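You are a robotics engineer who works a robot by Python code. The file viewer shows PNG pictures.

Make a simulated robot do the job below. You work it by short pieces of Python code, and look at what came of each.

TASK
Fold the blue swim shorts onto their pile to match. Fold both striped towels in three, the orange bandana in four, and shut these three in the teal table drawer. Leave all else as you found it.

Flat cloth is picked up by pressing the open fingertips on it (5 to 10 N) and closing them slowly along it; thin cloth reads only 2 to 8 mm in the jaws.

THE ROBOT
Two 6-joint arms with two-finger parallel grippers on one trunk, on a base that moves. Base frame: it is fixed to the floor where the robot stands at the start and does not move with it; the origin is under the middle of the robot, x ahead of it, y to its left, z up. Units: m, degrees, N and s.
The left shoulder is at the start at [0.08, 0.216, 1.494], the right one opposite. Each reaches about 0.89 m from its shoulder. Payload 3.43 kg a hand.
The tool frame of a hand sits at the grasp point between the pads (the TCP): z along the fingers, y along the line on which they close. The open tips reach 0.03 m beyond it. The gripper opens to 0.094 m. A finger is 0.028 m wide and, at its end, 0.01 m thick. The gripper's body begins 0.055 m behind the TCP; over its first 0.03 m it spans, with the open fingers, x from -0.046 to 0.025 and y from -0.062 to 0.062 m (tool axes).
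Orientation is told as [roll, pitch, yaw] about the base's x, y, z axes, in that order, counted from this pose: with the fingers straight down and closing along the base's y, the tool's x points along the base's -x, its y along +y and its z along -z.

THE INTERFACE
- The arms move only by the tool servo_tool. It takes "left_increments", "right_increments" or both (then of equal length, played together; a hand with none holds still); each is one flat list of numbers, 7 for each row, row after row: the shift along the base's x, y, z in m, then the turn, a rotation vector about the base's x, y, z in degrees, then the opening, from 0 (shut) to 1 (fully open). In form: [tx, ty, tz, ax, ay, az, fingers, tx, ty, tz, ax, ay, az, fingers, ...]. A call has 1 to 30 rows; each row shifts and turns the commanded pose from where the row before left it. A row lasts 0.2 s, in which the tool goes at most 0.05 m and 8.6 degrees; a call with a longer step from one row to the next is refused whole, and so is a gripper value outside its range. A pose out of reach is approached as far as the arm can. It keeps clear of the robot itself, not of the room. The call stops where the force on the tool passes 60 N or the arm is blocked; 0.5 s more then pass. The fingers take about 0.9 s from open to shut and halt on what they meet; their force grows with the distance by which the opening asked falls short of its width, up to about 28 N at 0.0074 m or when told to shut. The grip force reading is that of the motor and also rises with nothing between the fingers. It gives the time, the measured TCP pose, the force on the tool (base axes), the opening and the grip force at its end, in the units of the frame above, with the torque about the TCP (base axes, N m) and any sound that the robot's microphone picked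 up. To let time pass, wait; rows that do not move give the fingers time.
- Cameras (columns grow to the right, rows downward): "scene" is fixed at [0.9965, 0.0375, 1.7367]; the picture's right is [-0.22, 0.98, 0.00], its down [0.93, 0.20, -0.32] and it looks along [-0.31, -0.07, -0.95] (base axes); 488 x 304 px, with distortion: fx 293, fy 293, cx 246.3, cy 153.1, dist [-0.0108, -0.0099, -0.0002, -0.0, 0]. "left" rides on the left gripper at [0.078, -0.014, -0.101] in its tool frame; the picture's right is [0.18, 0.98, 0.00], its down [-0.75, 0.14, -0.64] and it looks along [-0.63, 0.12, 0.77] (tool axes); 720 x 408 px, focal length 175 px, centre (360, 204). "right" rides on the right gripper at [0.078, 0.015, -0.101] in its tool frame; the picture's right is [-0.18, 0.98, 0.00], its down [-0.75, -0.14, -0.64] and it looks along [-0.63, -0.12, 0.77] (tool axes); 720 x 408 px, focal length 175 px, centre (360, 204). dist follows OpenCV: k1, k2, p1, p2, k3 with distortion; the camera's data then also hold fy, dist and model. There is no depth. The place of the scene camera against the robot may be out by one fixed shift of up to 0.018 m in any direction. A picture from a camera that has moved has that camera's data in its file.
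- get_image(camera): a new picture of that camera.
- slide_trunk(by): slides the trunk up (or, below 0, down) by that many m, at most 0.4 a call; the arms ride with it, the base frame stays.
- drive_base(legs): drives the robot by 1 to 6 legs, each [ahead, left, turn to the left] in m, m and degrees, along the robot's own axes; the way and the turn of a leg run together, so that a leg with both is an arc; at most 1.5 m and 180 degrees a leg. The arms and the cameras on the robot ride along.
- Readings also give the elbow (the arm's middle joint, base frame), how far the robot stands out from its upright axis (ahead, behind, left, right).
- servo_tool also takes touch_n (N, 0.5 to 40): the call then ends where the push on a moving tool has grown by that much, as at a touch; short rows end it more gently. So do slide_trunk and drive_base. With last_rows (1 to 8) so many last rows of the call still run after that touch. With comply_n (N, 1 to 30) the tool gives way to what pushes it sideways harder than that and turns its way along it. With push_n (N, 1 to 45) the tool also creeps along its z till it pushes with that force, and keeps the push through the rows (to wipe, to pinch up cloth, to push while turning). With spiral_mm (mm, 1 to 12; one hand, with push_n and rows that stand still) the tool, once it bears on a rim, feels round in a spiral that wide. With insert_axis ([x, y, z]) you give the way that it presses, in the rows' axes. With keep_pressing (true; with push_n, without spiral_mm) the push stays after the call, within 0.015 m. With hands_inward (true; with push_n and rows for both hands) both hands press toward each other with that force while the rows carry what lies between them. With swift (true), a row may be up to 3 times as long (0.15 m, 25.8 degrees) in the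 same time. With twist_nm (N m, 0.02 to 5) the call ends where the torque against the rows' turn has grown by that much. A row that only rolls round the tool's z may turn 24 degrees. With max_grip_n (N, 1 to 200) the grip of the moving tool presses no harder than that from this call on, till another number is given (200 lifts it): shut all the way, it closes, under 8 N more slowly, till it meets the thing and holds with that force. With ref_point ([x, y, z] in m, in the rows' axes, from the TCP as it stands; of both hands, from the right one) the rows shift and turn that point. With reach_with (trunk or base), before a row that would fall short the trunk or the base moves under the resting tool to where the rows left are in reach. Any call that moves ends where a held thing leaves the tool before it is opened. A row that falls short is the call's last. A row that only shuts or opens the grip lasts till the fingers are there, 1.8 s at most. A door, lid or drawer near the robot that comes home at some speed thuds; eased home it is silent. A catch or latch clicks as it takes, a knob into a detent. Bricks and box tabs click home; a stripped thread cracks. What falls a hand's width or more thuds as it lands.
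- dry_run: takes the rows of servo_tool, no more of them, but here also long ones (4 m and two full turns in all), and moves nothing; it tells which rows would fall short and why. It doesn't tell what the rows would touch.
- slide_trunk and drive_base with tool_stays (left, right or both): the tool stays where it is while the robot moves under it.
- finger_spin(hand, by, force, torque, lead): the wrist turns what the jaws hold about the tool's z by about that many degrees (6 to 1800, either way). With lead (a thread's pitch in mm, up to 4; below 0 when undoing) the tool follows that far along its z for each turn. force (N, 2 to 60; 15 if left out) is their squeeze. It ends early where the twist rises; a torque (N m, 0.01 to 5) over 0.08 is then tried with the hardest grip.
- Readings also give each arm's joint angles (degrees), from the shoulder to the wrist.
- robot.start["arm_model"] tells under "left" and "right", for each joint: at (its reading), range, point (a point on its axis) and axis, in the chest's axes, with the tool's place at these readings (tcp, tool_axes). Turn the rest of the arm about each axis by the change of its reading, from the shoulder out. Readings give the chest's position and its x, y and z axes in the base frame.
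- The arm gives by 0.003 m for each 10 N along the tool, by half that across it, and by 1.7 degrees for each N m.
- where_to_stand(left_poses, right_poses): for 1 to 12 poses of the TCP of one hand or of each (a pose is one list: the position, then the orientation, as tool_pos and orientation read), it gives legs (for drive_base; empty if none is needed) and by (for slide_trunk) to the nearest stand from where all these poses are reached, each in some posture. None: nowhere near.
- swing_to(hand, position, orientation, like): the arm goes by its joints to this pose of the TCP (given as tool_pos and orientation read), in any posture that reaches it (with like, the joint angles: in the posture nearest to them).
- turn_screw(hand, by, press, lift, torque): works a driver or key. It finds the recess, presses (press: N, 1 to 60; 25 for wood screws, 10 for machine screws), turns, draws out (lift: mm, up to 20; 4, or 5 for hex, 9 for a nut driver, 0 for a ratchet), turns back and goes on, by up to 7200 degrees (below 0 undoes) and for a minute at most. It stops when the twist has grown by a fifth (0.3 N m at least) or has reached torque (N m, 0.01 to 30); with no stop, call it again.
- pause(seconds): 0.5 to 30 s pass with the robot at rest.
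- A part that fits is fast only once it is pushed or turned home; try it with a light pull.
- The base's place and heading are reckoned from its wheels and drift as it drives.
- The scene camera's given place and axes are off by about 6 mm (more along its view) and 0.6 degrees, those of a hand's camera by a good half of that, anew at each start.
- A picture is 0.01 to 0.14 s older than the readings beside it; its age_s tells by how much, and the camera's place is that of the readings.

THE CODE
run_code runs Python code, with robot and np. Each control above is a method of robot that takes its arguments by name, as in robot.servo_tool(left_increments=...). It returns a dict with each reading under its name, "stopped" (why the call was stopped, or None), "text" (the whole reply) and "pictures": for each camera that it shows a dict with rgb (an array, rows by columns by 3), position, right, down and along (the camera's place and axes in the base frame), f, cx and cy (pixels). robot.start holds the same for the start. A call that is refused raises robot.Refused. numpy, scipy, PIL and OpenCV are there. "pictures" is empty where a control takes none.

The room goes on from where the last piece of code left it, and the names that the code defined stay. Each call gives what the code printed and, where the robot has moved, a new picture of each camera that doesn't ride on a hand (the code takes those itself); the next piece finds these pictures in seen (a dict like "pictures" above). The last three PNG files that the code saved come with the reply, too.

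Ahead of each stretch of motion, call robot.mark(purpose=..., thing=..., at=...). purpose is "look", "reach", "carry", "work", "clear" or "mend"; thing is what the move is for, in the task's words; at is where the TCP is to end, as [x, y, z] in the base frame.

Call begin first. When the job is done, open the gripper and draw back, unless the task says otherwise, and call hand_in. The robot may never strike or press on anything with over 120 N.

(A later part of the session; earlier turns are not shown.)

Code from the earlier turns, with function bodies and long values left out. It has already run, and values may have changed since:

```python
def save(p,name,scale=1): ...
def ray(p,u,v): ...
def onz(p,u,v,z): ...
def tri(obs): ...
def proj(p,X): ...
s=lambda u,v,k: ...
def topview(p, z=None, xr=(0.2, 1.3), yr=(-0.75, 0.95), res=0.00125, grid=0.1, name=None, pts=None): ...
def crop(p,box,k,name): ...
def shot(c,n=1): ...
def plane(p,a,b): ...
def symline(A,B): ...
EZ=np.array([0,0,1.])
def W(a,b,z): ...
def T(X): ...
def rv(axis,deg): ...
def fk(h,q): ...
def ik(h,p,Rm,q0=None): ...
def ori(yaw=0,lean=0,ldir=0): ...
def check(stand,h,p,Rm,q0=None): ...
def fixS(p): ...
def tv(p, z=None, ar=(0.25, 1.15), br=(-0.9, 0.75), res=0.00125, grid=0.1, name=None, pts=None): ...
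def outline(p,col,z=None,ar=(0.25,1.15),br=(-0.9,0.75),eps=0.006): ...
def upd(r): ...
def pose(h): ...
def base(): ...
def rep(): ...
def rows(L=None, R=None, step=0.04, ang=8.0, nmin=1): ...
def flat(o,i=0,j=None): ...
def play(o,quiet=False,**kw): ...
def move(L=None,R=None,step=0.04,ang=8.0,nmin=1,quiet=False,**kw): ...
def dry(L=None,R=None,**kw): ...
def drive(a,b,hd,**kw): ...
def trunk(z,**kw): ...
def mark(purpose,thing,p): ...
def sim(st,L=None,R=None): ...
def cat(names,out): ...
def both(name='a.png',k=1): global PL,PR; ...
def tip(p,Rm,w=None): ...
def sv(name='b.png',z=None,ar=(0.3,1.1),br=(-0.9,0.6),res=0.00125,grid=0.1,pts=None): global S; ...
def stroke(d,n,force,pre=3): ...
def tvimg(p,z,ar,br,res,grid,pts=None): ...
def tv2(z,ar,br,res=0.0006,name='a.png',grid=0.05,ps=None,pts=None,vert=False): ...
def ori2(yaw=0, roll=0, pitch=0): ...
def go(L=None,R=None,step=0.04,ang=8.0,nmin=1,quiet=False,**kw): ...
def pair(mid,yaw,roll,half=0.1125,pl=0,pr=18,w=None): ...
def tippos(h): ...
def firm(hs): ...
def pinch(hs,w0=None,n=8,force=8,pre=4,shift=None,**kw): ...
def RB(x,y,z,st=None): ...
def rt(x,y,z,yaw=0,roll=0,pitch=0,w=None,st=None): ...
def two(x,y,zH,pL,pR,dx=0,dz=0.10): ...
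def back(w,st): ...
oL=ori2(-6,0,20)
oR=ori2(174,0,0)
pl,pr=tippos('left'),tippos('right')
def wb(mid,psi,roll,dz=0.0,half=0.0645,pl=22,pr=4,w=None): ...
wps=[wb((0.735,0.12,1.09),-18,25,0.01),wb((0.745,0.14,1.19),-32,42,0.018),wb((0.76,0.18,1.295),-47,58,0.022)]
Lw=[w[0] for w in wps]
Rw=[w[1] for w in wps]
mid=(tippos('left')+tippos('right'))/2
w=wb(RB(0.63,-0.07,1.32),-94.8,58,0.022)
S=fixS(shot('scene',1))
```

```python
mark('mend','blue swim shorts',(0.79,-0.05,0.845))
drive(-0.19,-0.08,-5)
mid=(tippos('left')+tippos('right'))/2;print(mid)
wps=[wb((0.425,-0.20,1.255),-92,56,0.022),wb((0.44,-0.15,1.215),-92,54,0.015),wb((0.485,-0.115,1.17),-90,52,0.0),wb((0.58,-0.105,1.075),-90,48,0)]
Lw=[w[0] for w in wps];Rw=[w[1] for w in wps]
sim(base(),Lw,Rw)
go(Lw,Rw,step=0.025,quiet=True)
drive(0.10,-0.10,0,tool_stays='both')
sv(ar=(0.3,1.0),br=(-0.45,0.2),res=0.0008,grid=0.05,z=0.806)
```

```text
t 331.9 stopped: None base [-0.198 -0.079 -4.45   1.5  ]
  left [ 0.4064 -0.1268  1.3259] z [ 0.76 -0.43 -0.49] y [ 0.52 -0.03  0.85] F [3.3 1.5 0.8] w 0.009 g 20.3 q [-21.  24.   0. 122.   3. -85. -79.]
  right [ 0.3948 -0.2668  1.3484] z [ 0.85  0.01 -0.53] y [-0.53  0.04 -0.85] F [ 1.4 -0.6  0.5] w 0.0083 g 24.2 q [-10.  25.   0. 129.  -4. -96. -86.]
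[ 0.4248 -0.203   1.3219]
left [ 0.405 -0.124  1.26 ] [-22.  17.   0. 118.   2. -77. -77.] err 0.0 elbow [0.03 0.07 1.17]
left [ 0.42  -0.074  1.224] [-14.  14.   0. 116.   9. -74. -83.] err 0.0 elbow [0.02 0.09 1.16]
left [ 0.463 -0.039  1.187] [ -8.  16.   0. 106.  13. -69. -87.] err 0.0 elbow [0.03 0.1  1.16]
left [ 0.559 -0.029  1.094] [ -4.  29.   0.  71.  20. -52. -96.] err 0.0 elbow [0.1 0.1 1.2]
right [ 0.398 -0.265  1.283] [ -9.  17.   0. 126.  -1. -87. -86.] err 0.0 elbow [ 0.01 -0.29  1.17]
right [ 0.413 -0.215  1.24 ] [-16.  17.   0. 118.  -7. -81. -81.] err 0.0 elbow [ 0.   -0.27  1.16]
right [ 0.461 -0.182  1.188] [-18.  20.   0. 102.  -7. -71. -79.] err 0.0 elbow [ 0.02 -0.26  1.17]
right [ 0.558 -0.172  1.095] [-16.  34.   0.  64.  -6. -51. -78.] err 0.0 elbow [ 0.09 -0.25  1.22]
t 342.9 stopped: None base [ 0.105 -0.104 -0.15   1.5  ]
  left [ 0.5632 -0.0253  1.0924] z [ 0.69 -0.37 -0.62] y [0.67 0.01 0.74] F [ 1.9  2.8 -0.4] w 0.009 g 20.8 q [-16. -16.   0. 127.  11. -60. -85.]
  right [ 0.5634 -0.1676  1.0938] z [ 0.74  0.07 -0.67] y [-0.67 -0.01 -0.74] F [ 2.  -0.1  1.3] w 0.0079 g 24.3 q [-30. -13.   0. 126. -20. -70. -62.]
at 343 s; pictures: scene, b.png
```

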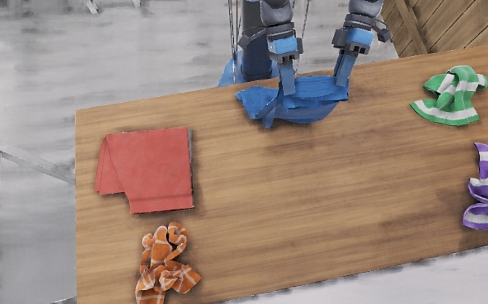

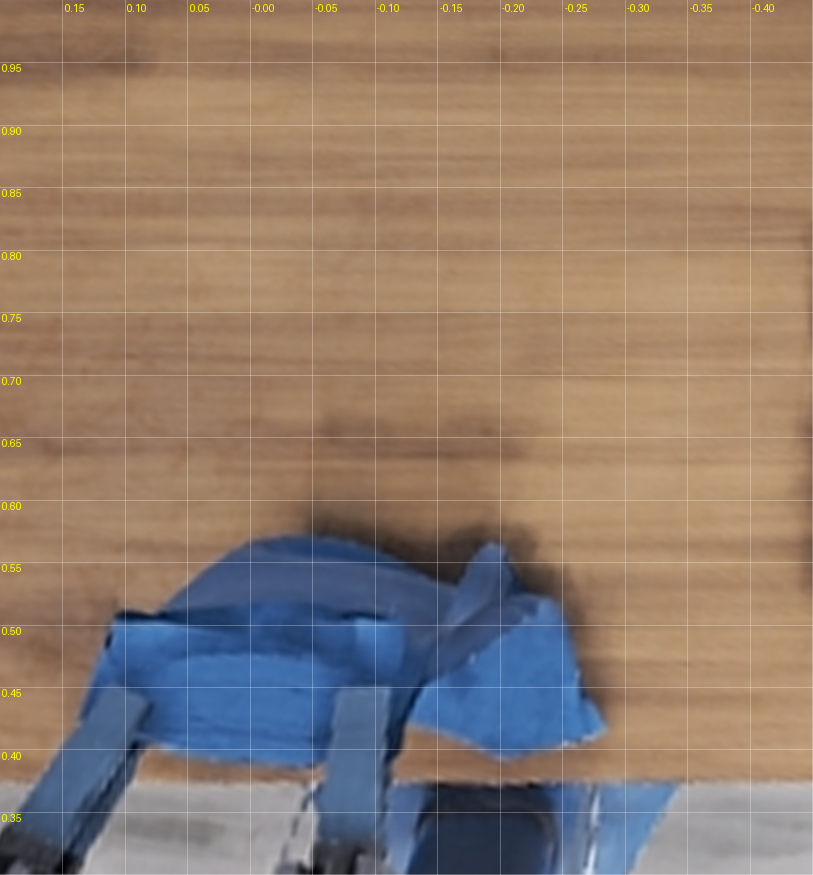

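```python
rep()
w=wb((0.695,-0.10,1.0),-90,42,0)
go([w[0]],[w[1]],step=0.03,quiet=True)
trunk(1.42)
wps=[wb((0.775,-0.10,0.885),-90,34,0),wb((0.835,-0.10,0.826),-90,28,0)]
Lw=[w[0] for w in wps];Rw=[w[1] for w in wps]
sim(base(),Lw,Rw)
go(Lw,Rw,step=0.025)
sv(ar=(0.3,1.0),br=(-0.45,0.2),res=0.0008,grid=0.05,z=0.806)
both(k=1.0)
```

```text
t 342.9 stopped: None base [ 0.105 -0.104 -0.15   1.5  ]
  left [ 0.5632 -0.0253  1.0924] z [ 0.69 -0.37 -0.62] y [0.67 0.01 0.74] F [ 1.9  2.8 -0.4] w 0.009 g 20.8 q [-16. -16.   0. 127.  11. -60. -85.]
  right [ 0.5634 -0.1676  1.0938] z [ 0.74  0.07 -0.67] y [-0.67 -0.01 -0.74] F [ 2.  -0.1  1.3] w 0.0079 g 24.3 q [-30. -13.   0. 126. -20. -70. -62.]
t 349.8 stopped: None base [ 0.105 -0.104 -0.15   1.42 ]
  left [ 0.677  -0.0242  0.9412] z [ 0.62 -0.38 -0.69] y [0.74 0.   0.67] F [ 3.3  2.3 -0.5] w 0.009 g 21.0 q [-10.   2.   0.  98.  18. -58. -93.]
  right [ 0.6756 -0.1667  0.9426] z [ 0.67  0.07 -0.74] y [-0.74  0.   -0.67] F [ 0.1 -2.2  0.9] w 0.0079 g 24.6 q [-21.   4.   0.  99. -11. -62. -69.]
left [ 0.759 -0.024  0.908] [ -7.  19.   0.  73.  21. -58. -95.] err 0.0 elbow [0.34 0.09 1.09]
left [ 0.822 -0.024  0.851] [  -6.   43.    0.   22.   31.  -40. -109.] err 0.0 elbow [0.46 0.08 1.18]
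right [ 0.758 -0.167  0.91 ] [-17.  20.   0.  74.  -6. -60. -73.] err 0.0 elbow [ 0.34 -0.27  1.09]
right [ 0.821 -0.167  0.852] [-15.  43.   0.  26.  -4. -41. -74.] err 0.0 elbow [ 0.45 -0.25  1.18]
t 352.2 stopped: None base [ 0.105 -0.104 -0.15   1.42 ]
  left [ 0.8205 -0.0241  0.8509] z [ 0.44 -0.38 -0.82] y [ 0.88 -0.    0.47] F [ 2.6  2.1 -0.3] w 0.009 g 20.1 q [  -7.   43.    0.   23.   30.  -40. -108.]
  right [ 0.8205 -0.1667  0.8526] z [ 0.47  0.06 -0.88] y [-0.88 -0.   -0.47] F [ 1.  -0.4  0.1] w 0.0079 g 23.5 q [-14.  42.   0.  29.  -4. -42. -74.]
  > left joints allow a turn about the tool's z of: [60.0, -290.0]
  > right joints allow a turn about the tool's z of: [240.0, -90.0]
at 353 s; pictures: scene, b.png, a.png
```

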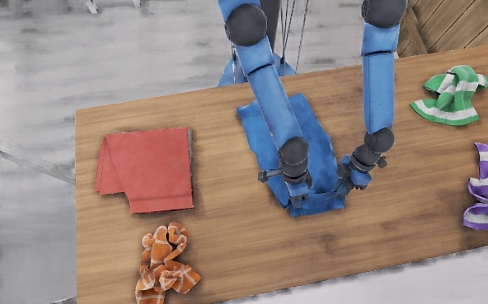

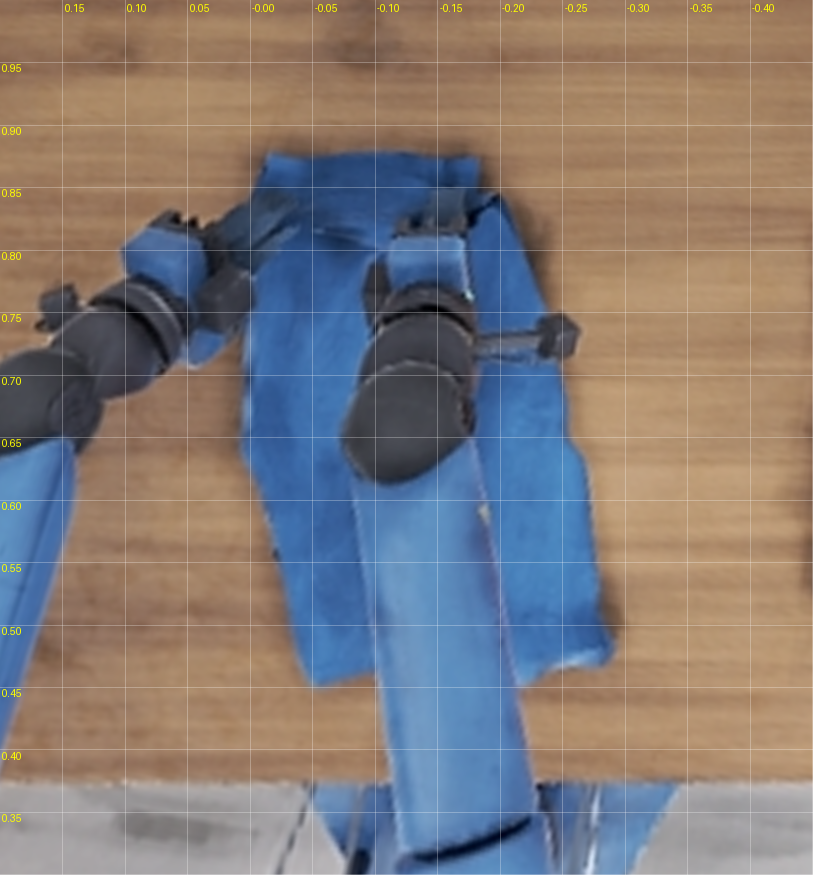

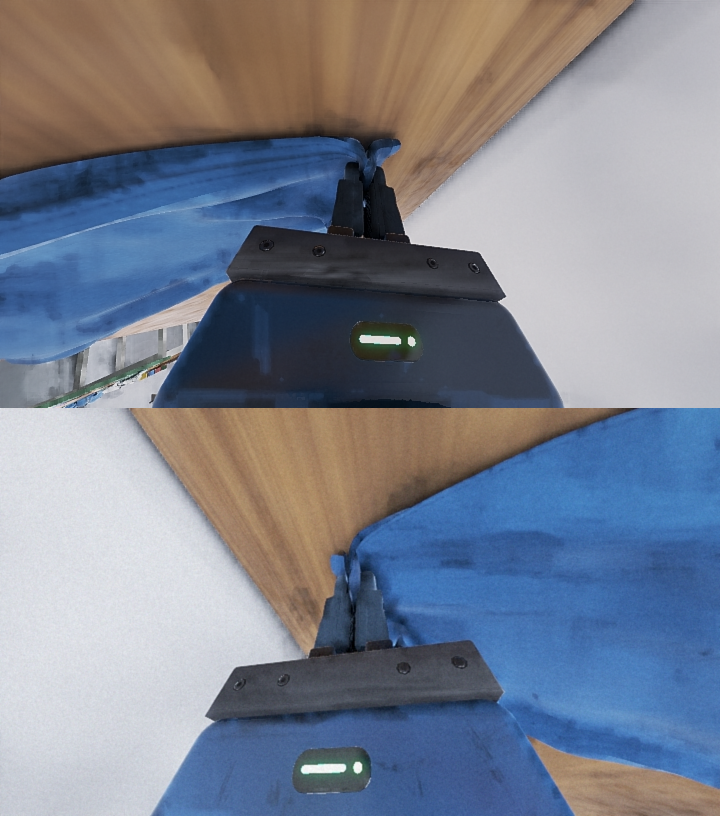

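```python
rep()
sv('s.png',0.81,(0.35,1.1),(-0.9,0.5),0.0015,0.1)
both('h.png',1)
```

```text
t 352.2 stopped: None base [ 0.105 -0.104 -0.15   1.42 ]
  left [ 0.8205 -0.0241  0.8509] z [ 0.44 -0.38 -0.82] y [ 0.88 -0.    0.47] F [ 2.6  2.1 -0.3] w 0.009 g 20.1 q [  -7.   43.    0.   23.   30.  -40. -108.]
  right [ 0.8205 -0.1667  0.8526] z [ 0.47  0.06 -0.88] y [-0.88 -0.   -0.47] F [ 1.  -0.4  0.1] w 0.0079 g 23.5 q [-14.  42.   0.  29.  -4. -42. -74.]
  > left joints allow a turn about the tool's z of: [60.0, -290.0]
  > right joints allow a turn about the tool's z of: [240.0, -90.0]
at 353 s; pictures: s.png, h.png
```

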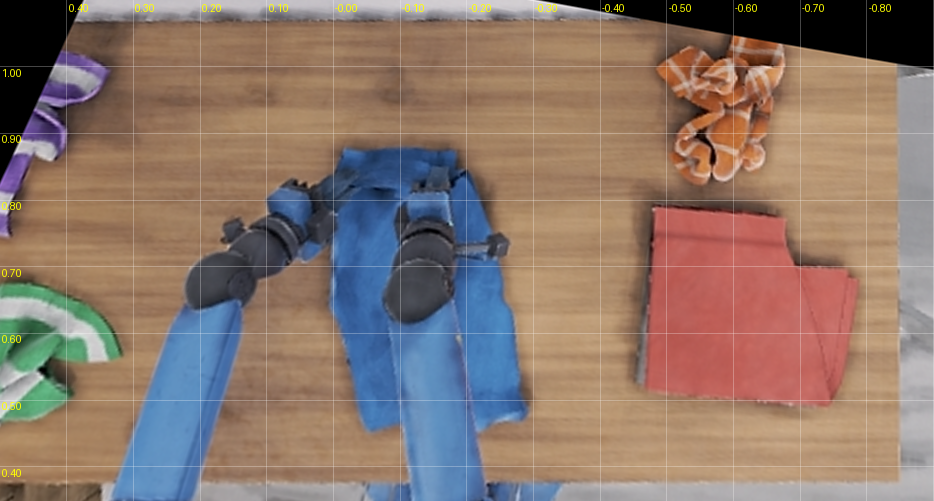

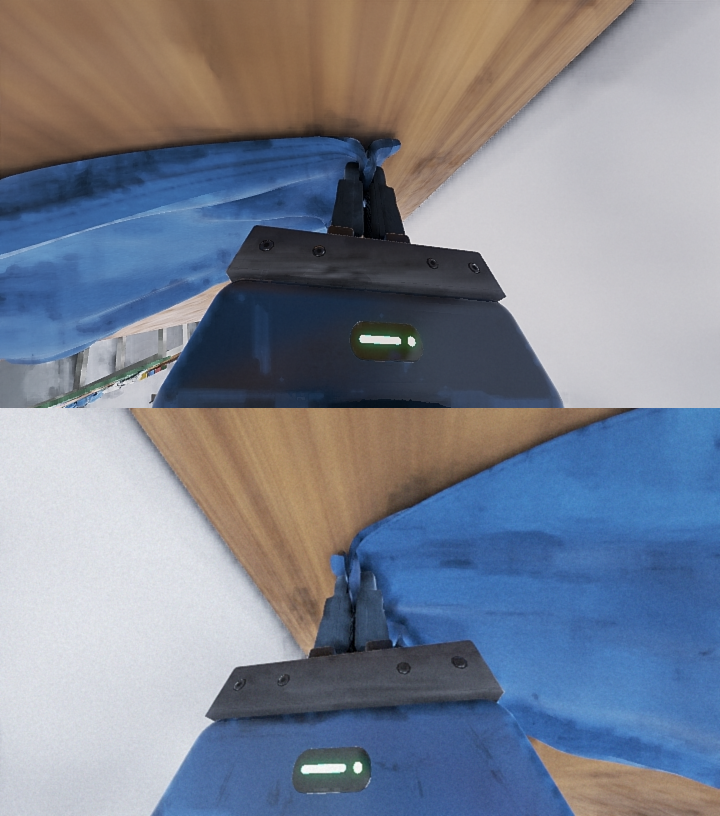

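```python
L=[tip((0.838,-0.035,0.817),ori2(-90,30,22),0.009),tip((0.862,-0.035,0.826),ori2(-90,36,22),0.05),tip((0.868,-0.03,0.87),ori2(-90,36,20),0.05),tip((0.78,0.0,0.95),ori2(-90,22,8),0.07),tip((0.65,0.0,0.95),ori2(-90,5,0),0.09)]
R=[tip((0.838,-0.165,0.817),ori2(90,-30,4),0.008),tip((0.862,-0.165,0.826),ori2(90,-36,4),0.05),tip((0.868,-0.17,0.87),ori2(90,-36,4),0.05),tip((0.78,-0.23,0.95),ori2(90,-22,0),0.07),tip((0.65,-0.27,0.95),ori2(90,-5,0),0.09)]
sim(base(),L,R)
print(robot.dry_run(**flat(rows(L,R)))['text'])
```

```text
left [ 0.824 -0.024  0.841] [  -6.   47.    0.   13.   36.  -33. -116.] err 0.002 elbow [0.47 0.08 1.2 ]
left [ 0.846 -0.024  0.849] [  -6.   47.    0.   13.   42.  -27. -123.] err 0.0075 elbow [0.47 0.08 1.2 ]
left [ 0.851 -0.02   0.893] [  -6.   39.    0.   37.   25.  -41. -104.] err 0.0 elbow [0.44 0.08 1.16]
left [0.769 0.004 0.978] [ -9.  27.   0.  79.   5. -83. -82.] err 0.0 elbow [0.38 0.08 1.11]
left [ 0.647 -0.     0.98 ] [ -14.   19.    0.   95.   -1. -109.  -76.] err 0.0 elbow [0.33 0.07 1.09]
right [ 0.823 -0.167  0.843] [-15.  46.   0.  17.  -6. -33. -73.] err 0.0 elbow [ 0.46 -0.25  1.2 ]
right [ 0.844 -0.167  0.85 ] [-14.  48.   0.  12. -11. -25. -69.] err 0.0044 elbow [ 0.47 -0.25  1.21]
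right [ 0.85  -0.172  0.894] [-14.  40.   0.  38.  -6. -42. -74.] err 0.0 elbow [ 0.44 -0.26  1.17]
right [ 0.769 -0.23   0.978] [-10.  27.   0.  79.  -4. -84. -80.] err 0.0 elbow [ 0.38 -0.28  1.12]
right [ 0.647 -0.27   0.98 ] [  -7.   17.    0.   97.   -1. -110.  -84.] err 0.0 elbow [ 0.33 -0.3   1.09]
left hand would fall short: row 1, 2 (row 1: the arm is stretched; short by 0.006 m and 1.0 degrees; another posture of the arm reaches the last pose; with reach_with the robot looks for a place from which the rows are in reach)
right hand would fall short: row 2 (row 2: the arm is stretched; short by 0.009 m and 2.0 degrees; another posture of the arm reaches the last pose; with reach_with the robot looks for a place from which the rows are in reach)
at 353 s; pictures: scene
```

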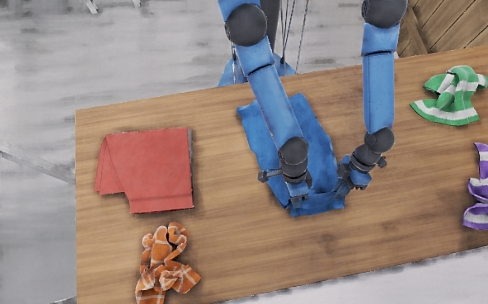

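```python
mark('clear','blue swim shorts',(0.65,0.0,0.98))
trunk(1.408)
L=[tip((0.848,-0.035,0.826),ori2(-90,35,22),0.045),tip((0.856,-0.03,0.87),ori2(-90,36,20),0.05),tip((0.78,0.0,0.95),ori2(-90,22,8),0.07),tip((0.65,0.0,0.95),ori2(-90,8,0),0.09)]
R=[tip((0.848,-0.165,0.826),ori2(90,-35,4),0.045),tip((0.856,-0.17,0.87),ori2(90,-36,4),0.05),tip((0.78,-0.23,0.95),ori2(90,-22,0),0.07),tip((0.65,-0.27,0.95),ori2(90,-8,0),0.09)]
print(robot.dry_run(**flat(rows(L,R,nmin=3)))['text'])
go(L,R,nmin=3)
sv('s.png',0.81,(0.35,1.1),(-0.9,0.5),0.0015,0.1)
both('h.png',1)
tv2(0.806,(0.4,0.95),(-0.4,0.1),0.0008,'a.png')
```

```text
t 353.4 stopped: None base [ 0.105 -0.104 -0.15   1.408]
  left [ 0.8216 -0.0242  0.84  ] z [ 0.44 -0.38 -0.82] y [0.88 0.   0.47] F [-0.3  0.3  5.1] w 0.009 g 20.3 q [  -7.   44.    0.   22.   31.  -39. -108.]
  right [ 0.8201 -0.1668  0.8411] z [ 0.47  0.06 -0.88] y [-0.88 -0.   -0.47] F [ 1.6 -1.   4.9] w 0.0079 g 24.2 q [-14.  41.   0.  29.  -5. -42. -74.]
every row is in reach
t 357.2 stopped: None base [ 0.105 -0.104 -0.15   1.408]
  left [ 0.6453 -0.0004  0.9773] z [ 0.14  0.   -0.99] y [0.99 0.   0.14] F [ 0.4  0.5 -0.5] w 0.09 g 0.1 q [ -15.   18.    0.   98.   -2. -108.  -76.]
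  right [ 0.6458 -0.2699  0.9787] z [ 0.14  0.   -0.99] y [-0.99  0.   -0.14] F [-0.5  1.   0.8] w 0.09 g 0.1 q [  -6.   16.    0.  101.   -1. -109.  -84.]
  > left joints allow a turn about the tool's z of: [90.0, -240.0]
  > right joints allow a turn about the tool's z of: [250.0, -80.0]
at 357 s; pictures: scene, s.png, h.png, a.png
```

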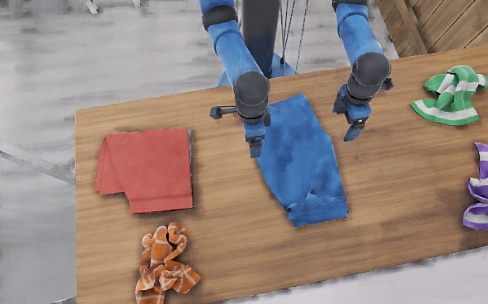

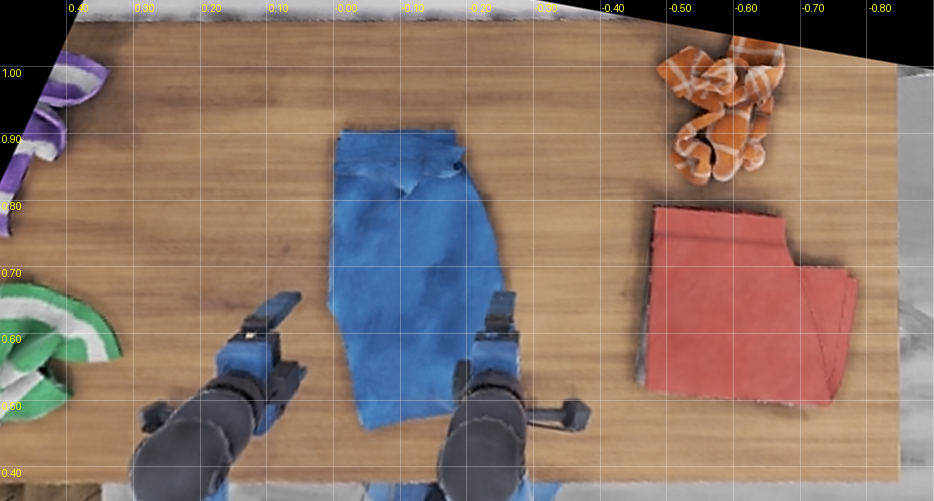

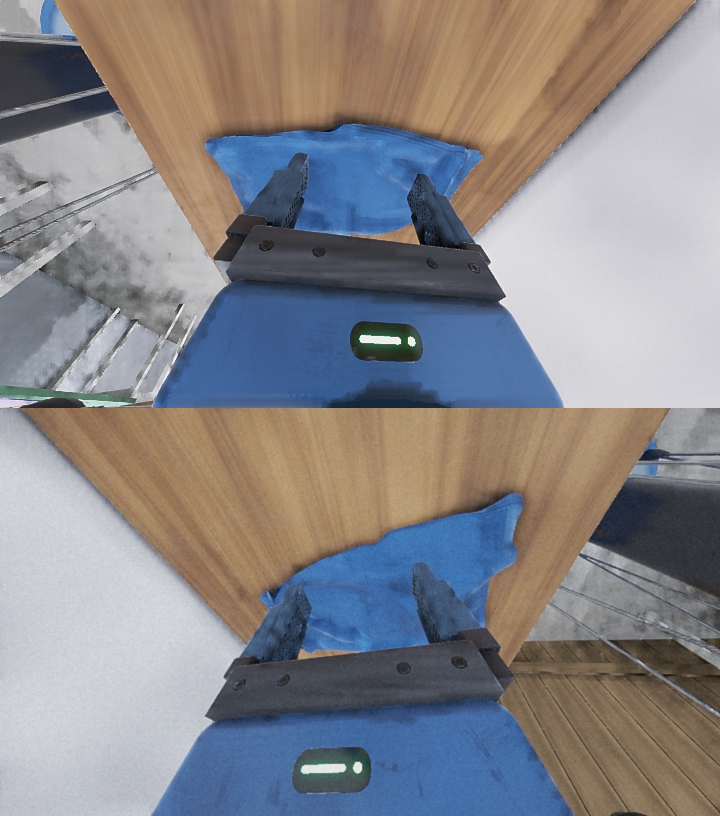

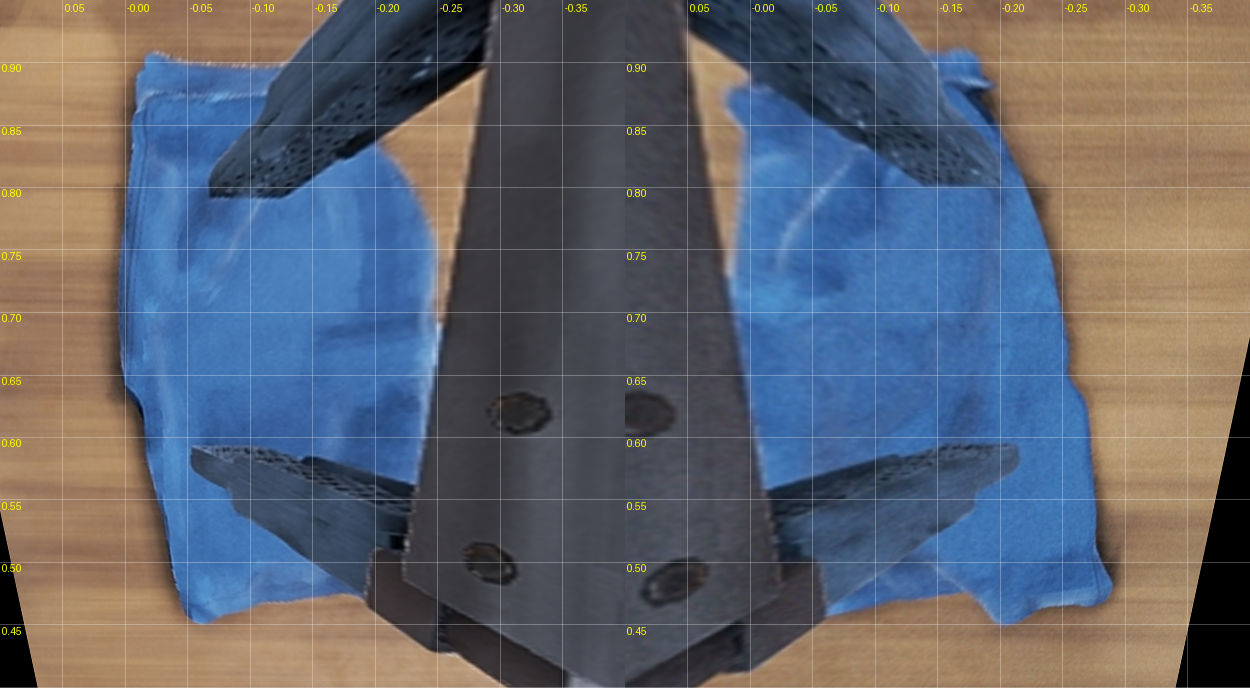

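```python
PL=shot('left',4);PR=shot('right',4);S=fixS(shot('scene',4))
crop(PR,(240,70,540,260),4,'a.png');crop(PL,(190,110,500,250),4,'b.png');crop(S,(230,80,370,240),6,'c.png')
```

```text
at 357 s; pictures: a.png, b.png, c.png
```

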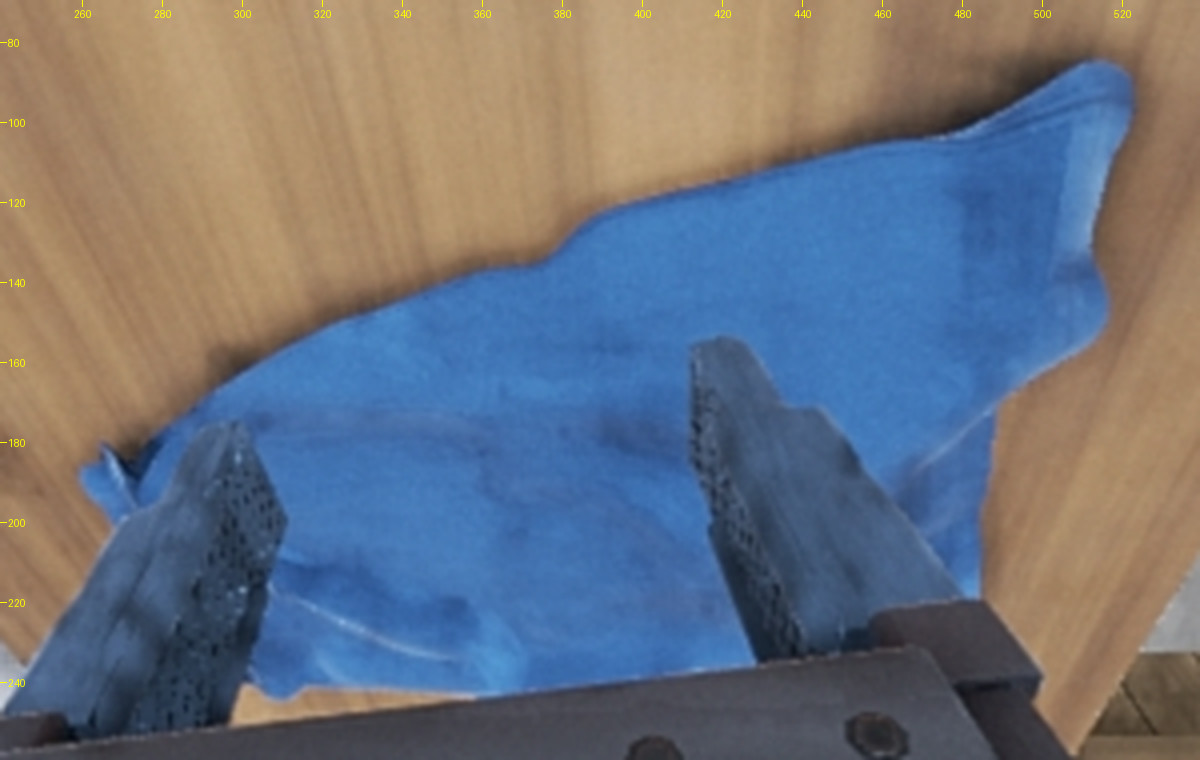

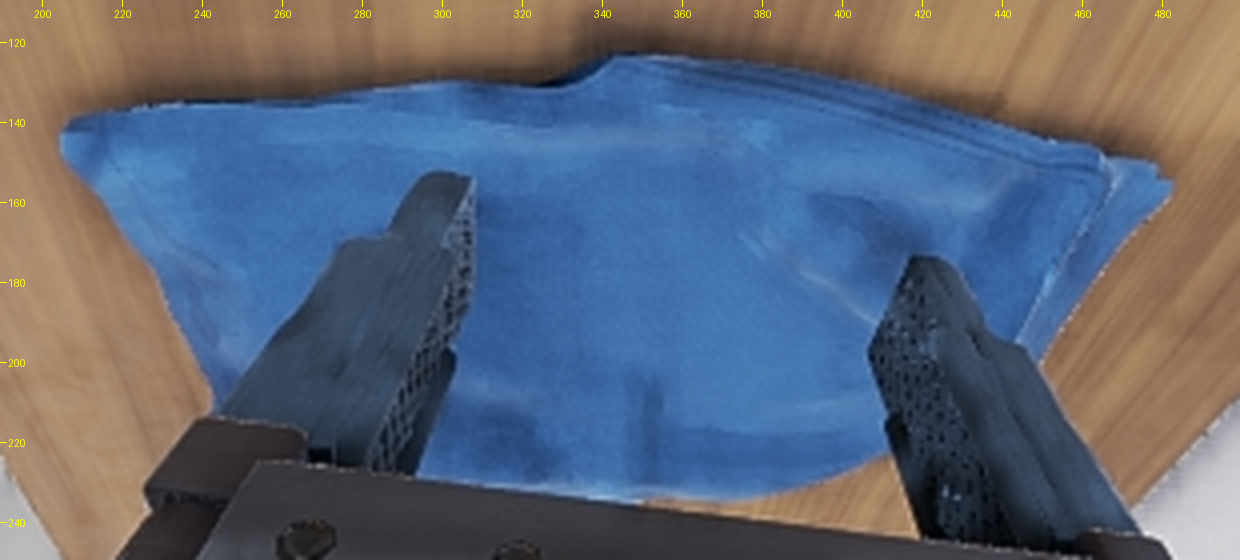

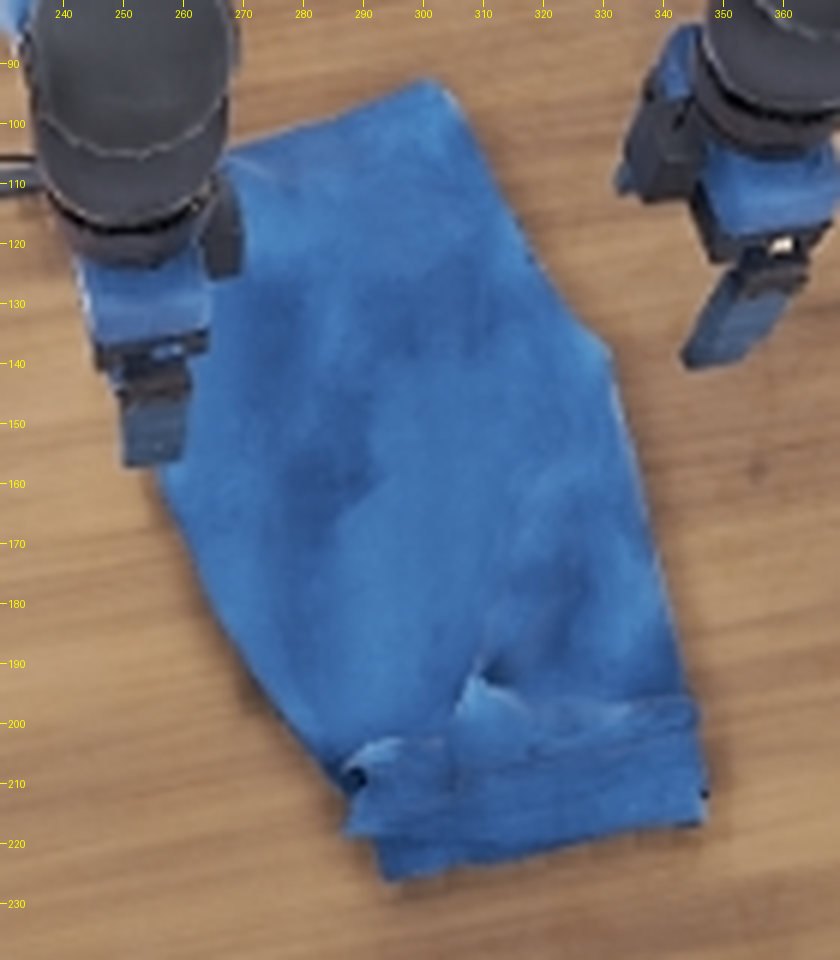

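```python
mark('reach','blue swim shorts',(0.66,-0.03,0.835))
L=[tip((0.661,-0.03,0.85),ori2(-92,0,0),0.092),tip((0.661,-0.03,0.814),ori2(-92,0,0),0.092)]
R=[tip((0.653,-0.226,0.85),ori2(88,0,0),0.092),tip((0.653,-0.226,0.813),ori2(88,0,0),0.092)]
go(L,R,nmin=2)
pinch(['left','right'],n=11,force=9,pre=4)
both('h.png',1)
print(tippos('left'),tippos('right'))
```

```text
t 358.7 stopped: None base [ 0.105 -0.104 -0.15   1.408]
  left [ 0.6613 -0.0301  0.8442] z [-0.01  0.   -1.  ] y [ 1.   -0.04 -0.01] F [-0.2  1.7  1.9] w 0.09 g 0.1 q [-17.  24.   0.  64.   0. -89. -75.]
  right [ 0.6531 -0.2262  0.8433] z [-0. -0. -1.] y [-1.    0.04  0.  ] F [1.7 0.6 4.3] w 0.09 g 0.1 q [-11.  20.   0.  71.  -0. -91. -77.]
  > left joints allow a turn about the tool's z of: [90.0, -240.0]
  > right joints allow a turn about the tool's z of: [250.0, -90.0]
t 365.6 stopped: None base [ 0.105 -0.104 -0.15   1.408]
  left [ 0.6619 -0.0305  0.8361] z [-0. -0. -1.] y [ 1.   -0.04 -0.  ] F [-0.3  0.8 10.2] w 0.0126 g 26.5 q [-17.  25.   0.  62.   0. -87. -75.]
  right [ 0.6535 -0.2256  0.838 ] z [ 0.  0. -1.] y [-1.    0.03 -0.  ] F [-0.3  0.3  9.9] w 0.0101 g 26.1 q [-11.  20.   0.  70.   0. -90. -77.]
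  > left joints allow a turn about the tool's z of: [90.0, -240.0]
  > right joints allow a turn about the tool's z of: [250.0, -90.0]
[ 0.6618 -0.0306  0.8061] [ 0.6536 -0.2255  0.808 ]
at 366 s; pictures: scene, h.png
```

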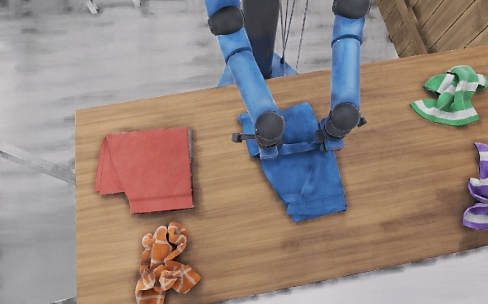

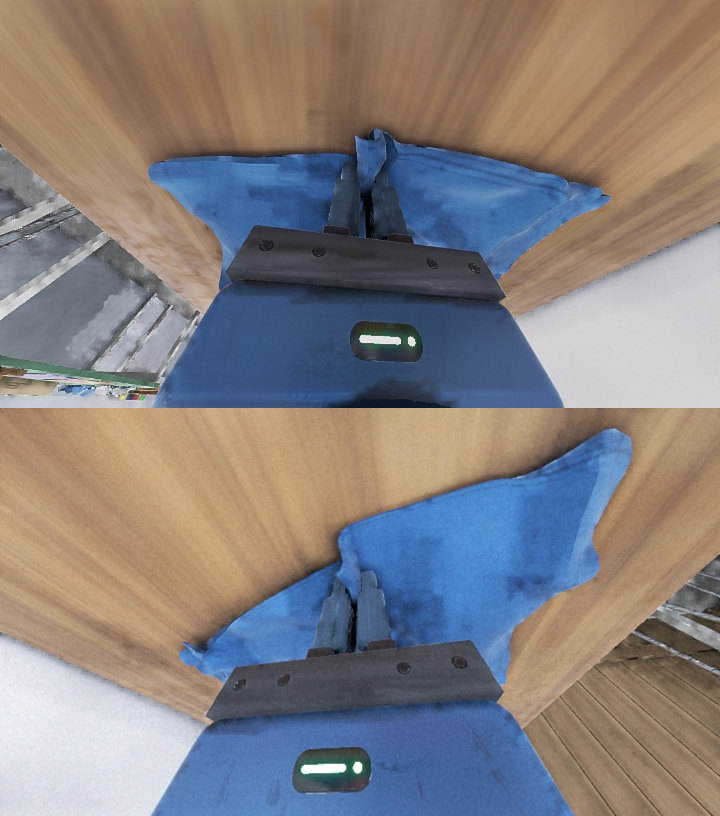

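```python
mark('carry','blue swim shorts',(0.68,-0.03,1.13))
L=[tip((0.661,-0.032,0.85),ori2(-92,0,0),0),tip((0.675,-0.033,1.02),ori2(-92,25,0),0)]
R=[tip((0.653,-0.224,0.85),ori2(88,0,0),0),tip((0.667,-0.224,1.02),ori2(88,-25,0),0)]
go(L,R,step=0.025,nmin=2)
trunk(1.5)
both('h.png',1)
S=fixS(shot('scene',3)); crop(S,(220,80,380,240),6,'c.png')
print(tippos('left'),tippos('right'))
```

```text
t 368.0 stopped: None base [ 0.105 -0.104 -0.15   1.408]
  left [ 0.6617 -0.032   1.0423] z [ 0.42 -0.01 -0.91] y [ 0.91 -0.03  0.42] F [-0.8  1.4  0.5] w 0.0101 g 24.4 q [ -20.   16.    0.  110.   -8. -102.  -75.]
  right [ 0.6539 -0.2249  1.0424] z [ 0.42 -0.01 -0.91] y [-0.91  0.03 -0.42] F [-0.2  1.  -1. ] w 0.0079 g 20.2 q [ -14.   13.    0.  114.   -7. -104.  -77.]
  > left joints allow a turn about the tool's z of: [90.0, -240.0]
  > right joints allow a turn about the tool's z of: [250.0, -90.0]
t 369.8 stopped: None base [ 0.105 -0.104 -0.15   1.499]
  left [ 0.6613 -0.0314  1.1335] z [ 0.42 -0.01 -0.91] y [ 0.91 -0.03  0.42] F [ 1.7  2.3 -0.7] w 0.0101 g 24.5 q [ -20.   16.    0.  110.   -8. -103.  -75.]
  right [ 0.654  -0.2242  1.134 ] z [ 0.42 -0.01 -0.91] y [-0.91  0.03 -0.42] F [-0.5  0.  -0.5] w 0.0079 g 20.0 q [ -14.   13.    0.  114.   -7. -104.  -77.]
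[ 0.6738 -0.0317  1.1062] [ 0.6665 -0.2246  1.1068]
at 371 s; pictures: scene, h.png, c.png
```

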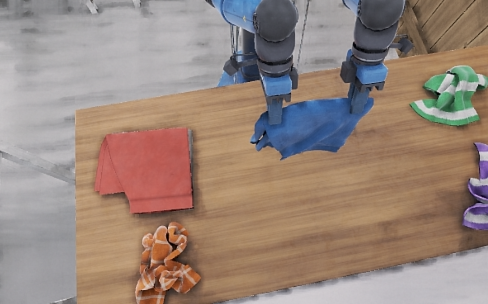

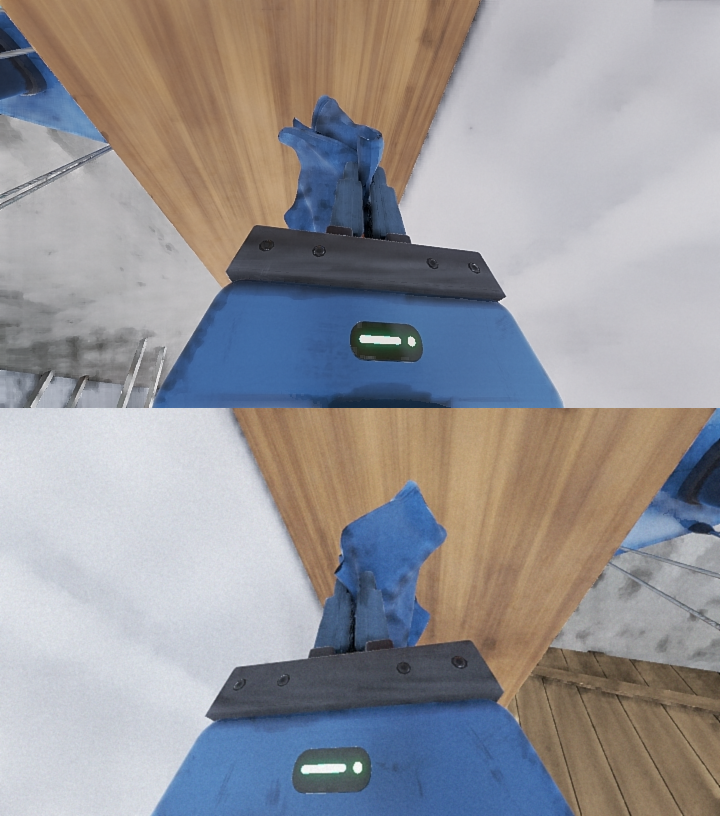

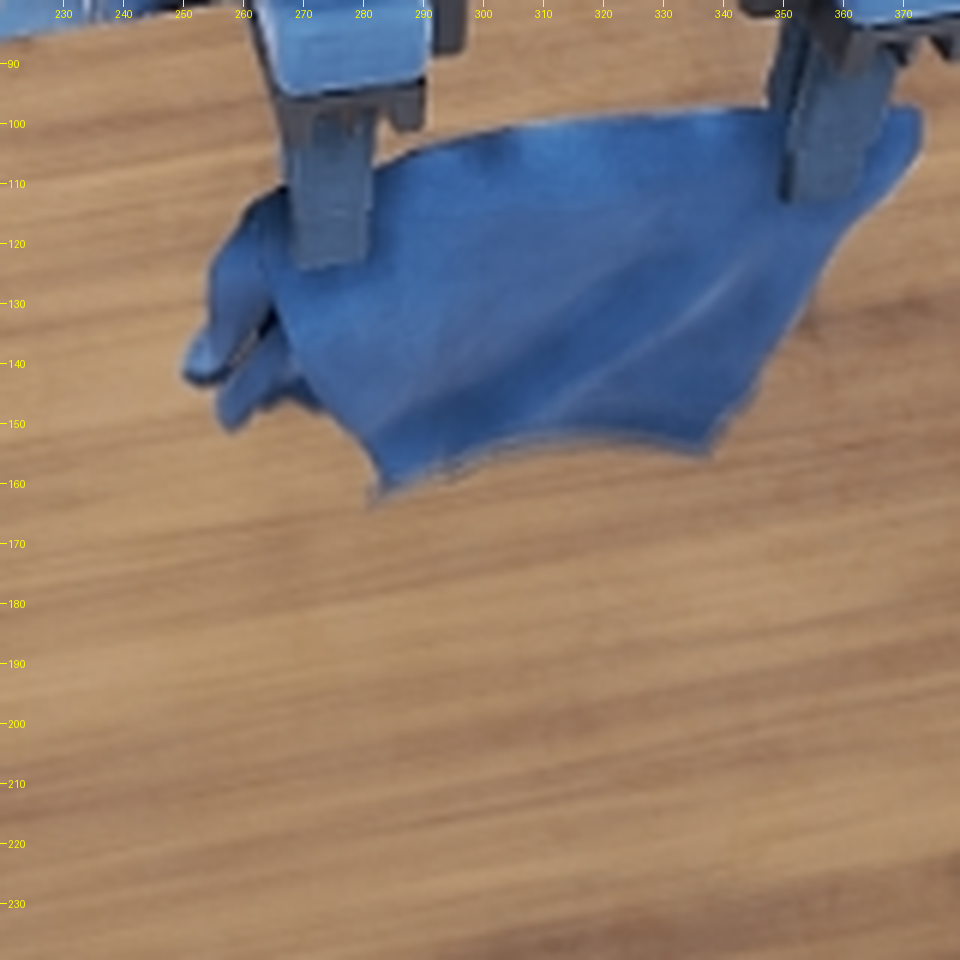

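```python
def ona(p,u,v,a):
    o=T(np.array(p['position'])); d=T(ray(p,u,v)) if np.ndim(ray(p,u,v))==1 else T(ray(p,u,v)[1])
    return o+d*(a-o[0])/d[0]
for uv in [(337,155),(283,162),(372,98),(258,151),(251,141)]:
    print(uv,[ona(S,*uv,a).round(3) for a in (0.66,0.675,0.69)])
st=(0.03,-0.56,-4,1.5)
u=rv(EZ,-4.3)@np.array([1,0,0.]); v=rv(EZ,-4.3)@np.array([0,1,0.])
P0=np.array([0.527,-0.465,0])
def lay(x,z,lean,w=0,dv=0):
    return (tip(P0+x*u+(-0.033+dv)*v+[0,0,z],ori2(-94.3,lean,0),w),tip(P0+x*u+(-0.226+dv)*v+[0,0,z],ori2(85.7,-lean,0),w))
wp=[lay(0.27,1.10,35),lay(0.265,1.06,35),lay(0.15,0.955,45),lay(0.04,0.85,56)]
sim(st,[w[0] for w in wp],[w[1] for w in wp])
```

```text
(337, 155) [array([0.66 , 0.078, 0.636]), array([0.675, 0.057, 0.694]), array([0.69 , 0.035, 0.751])]
(283, 162) [array([ 0.66 , -0.145,  0.674]), array([ 0.675, -0.155,  0.729]), array([ 0.69 , -0.165,  0.785])]
(372, 98) [array([0.66 , 0.021, 1.112]), array([0.675, 0.002, 1.144]), array([ 0.69 , -0.016,  1.177])]
(258, 151) [array([ 0.66 , -0.248,  0.858]), array([ 0.675, -0.253,  0.903]), array([ 0.69 , -0.258,  0.949])]
(251, 141) [array([ 0.66 , -0.272,  0.958]), array([ 0.675, -0.276,  0.999]), array([ 0.69 , -0.279,  1.04 ])]
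left [ 0.777 -0.517  1.125] [-12.  36.   0.  72.  -7. -74. -78.] err 0.0 elbow [ 0.36 -0.42  1.23]
left [ 0.772 -0.516  1.085] [-13.  34.   0.  68.  -8. -68. -77.] err 0.0 elbow [ 0.35 -0.42  1.22]
left [ 0.653 -0.508  0.976] [-17.   9.   0.  83. -15. -49. -68.] err 0.0 elbow [ 0.21 -0.38  1.15]
left [ 0.54  -0.499  0.867] [-25.  -6.   0.  73. -56. -25. -22.] err 0.0 elbow [ 0.13 -0.35  1.14]
right [ 0.762 -0.709  1.125] [-12.  36.   0.  72.  -7. -74. -78.] err 0.0 elbow [ 0.33 -0.75  1.23]
right [ 0.757 -0.709  1.085] [-12.  34.   0.  68.  -8. -68. -77.] err 0.0 elbow [ 0.33 -0.75  1.22]
right [ 0.638 -0.7    0.976] [-17.   9.   0.  83. -16. -49. -67.] err 0.0 elbow [ 0.18 -0.76  1.15]
right [ 0.525 -0.691  0.867] [-25.  -6.   0.  74. -57. -25. -21.] err 0.0 elbow [ 0.09 -0.78  1.14]
at 371 s; pictures: none, as the robot has not moved
```

```python
mark('carry','blue swim shorts',(0.55,-0.5,0.87))
drive(0.03,-0.575,-4)
w=lay(0.235,1.105,32)
go([w[0]],[w[1]],step=0.025)
both('h.png',1)
S=fixS(shot('scene',3)); crop(S,(70,90,250,260),6,'c.png')
print(tippos('left'),tippos('right'))
```

```text
t 374.7 stopped: None base [ 0.031 -0.561 -3.65   1.499]
  left [ 0.5906 -0.5299  1.1343] z [ 0.42 -0.03 -0.91] y [ 0.9  -0.09  0.42] F [ 0.6  2.2 -0.7] w 0.0101 g 24.1 q [ -20.   17.    0.  110.   -8. -103.  -75.]
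  right [ 0.5707 -0.722   1.1342] z [ 0.42 -0.04 -0.91] y [-0.9   0.09 -0.42] F [-0.8  0.6 -1.1] w 0.0079 g 19.8 q [ -14.   13.    0.  114.   -7. -104.  -77.]
t 377.5 stopped: None base [ 0.029 -0.558 -3.95   1.499]
  left [ 0.7433 -0.5123  1.1295] z [ 0.53 -0.05 -0.85] y [ 0.85 -0.06  0.53] F [ 1.7  0.9 -0.7] w 0.0101 g 23.5 q [-13.  32.   0.  81.  -6. -82. -79.]
  right [ 0.7301 -0.704   1.1302] z [ 0.53 -0.05 -0.85] y [-0.85  0.06 -0.53] F [ 0.1 -0.6  0. ] w 0.0079 g 19.9 q [-13.  32.   0.  82.  -8. -82. -77.]
  > left joints allow a turn about the tool's z of: [90.0, -250.0]
  > right joints allow a turn about the tool's z of: [250.0, -90.0]
[ 0.7591 -0.5137  1.104 ] [ 0.7459 -0.7054  1.1048]
at 379 s; pictures: scene, h.png, c.png
```

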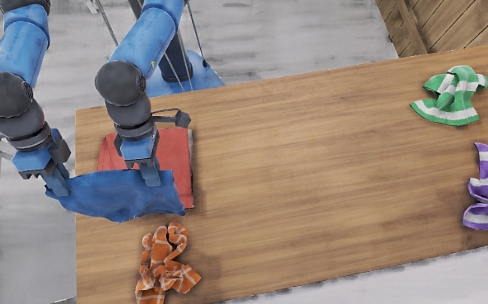

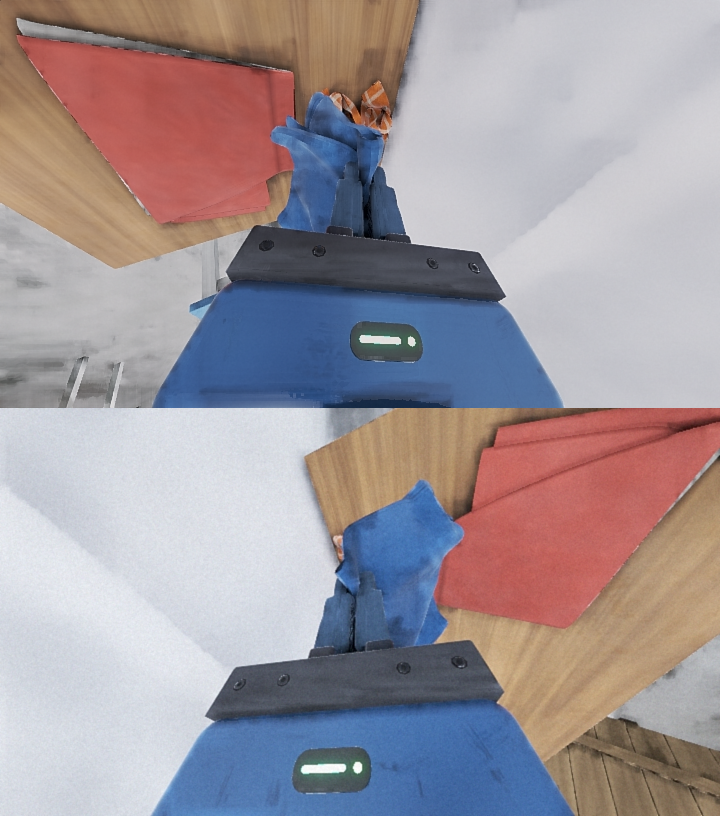

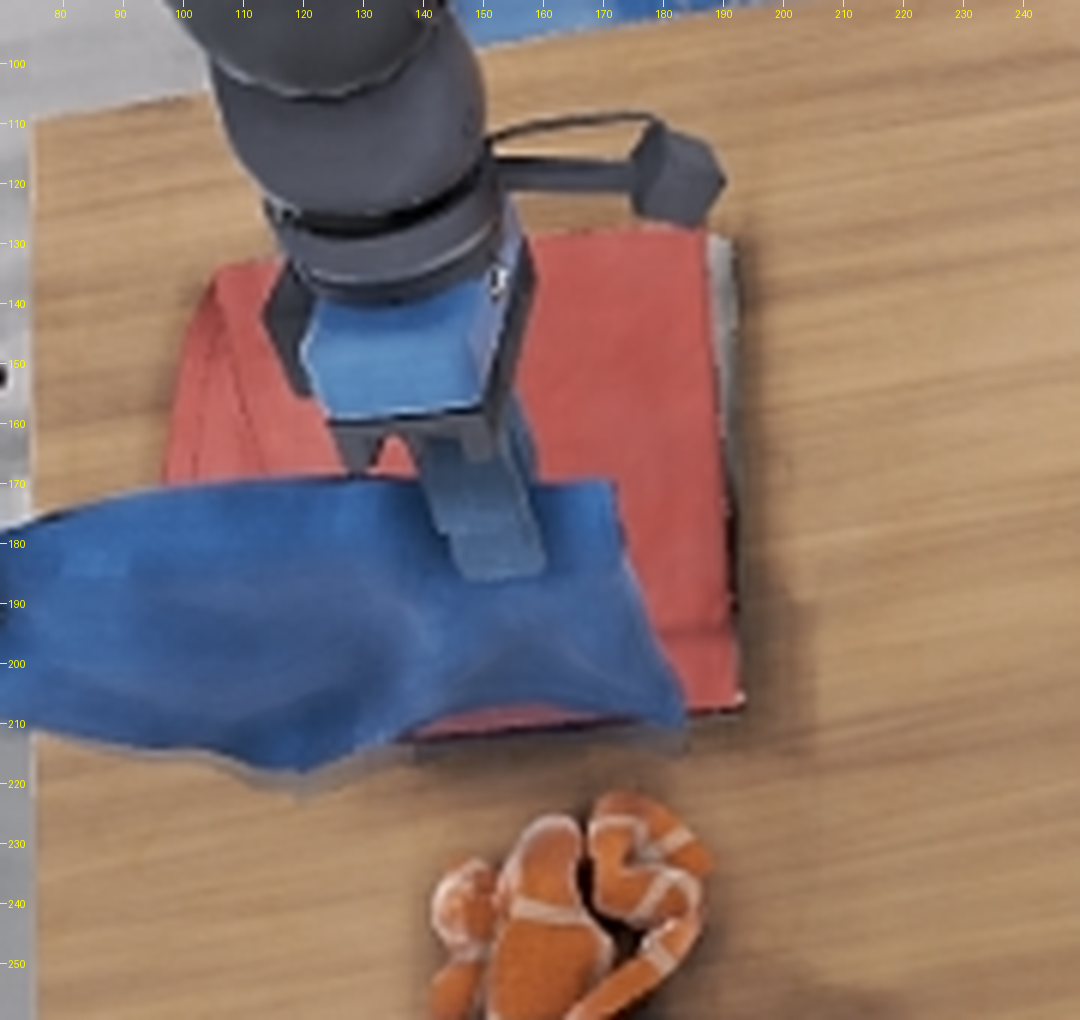

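```python
X,e=tri([(S,184,213),(PL,320,93)]);print(T(X),e)
for n,p,uv in [('fold left',PL,(17,37)),('waist left',PL,(294,72)),('fold right',PL,(163,223)),('waist right',PL,(290,171)),('fold left R',PR,(570,218)),('waist left R',PR,(440,196))]:
    print(n,T(onz(p,*uv,0.828)).round(3))
for uv in [(187,128),(193,207),(106,135)]: print(T(onz(S,*uv,0.828)).round(3))
crop(PL,(240,60,420,250),5,'a.png');crop(PR,(310,50,490,250),5,'b.png')
```

```text
[ 0.8139 -0.4996  0.8757] [0.0019, 0.0019]
fold left [ 0.52  -0.466  0.828]
waist left [ 0.787 -0.481  0.828]
fold right [ 0.499 -0.736  0.828]
waist right [ 0.752 -0.673  0.828]
fold left R [ 0.515 -0.469  0.828]
waist left R [ 0.741 -0.482  0.828]
[ 0.527 -0.465  0.828]
[ 0.793 -0.477  0.828]
[ 0.504 -0.735  0.828]
at 379 s; pictures: a.png, b.png
```

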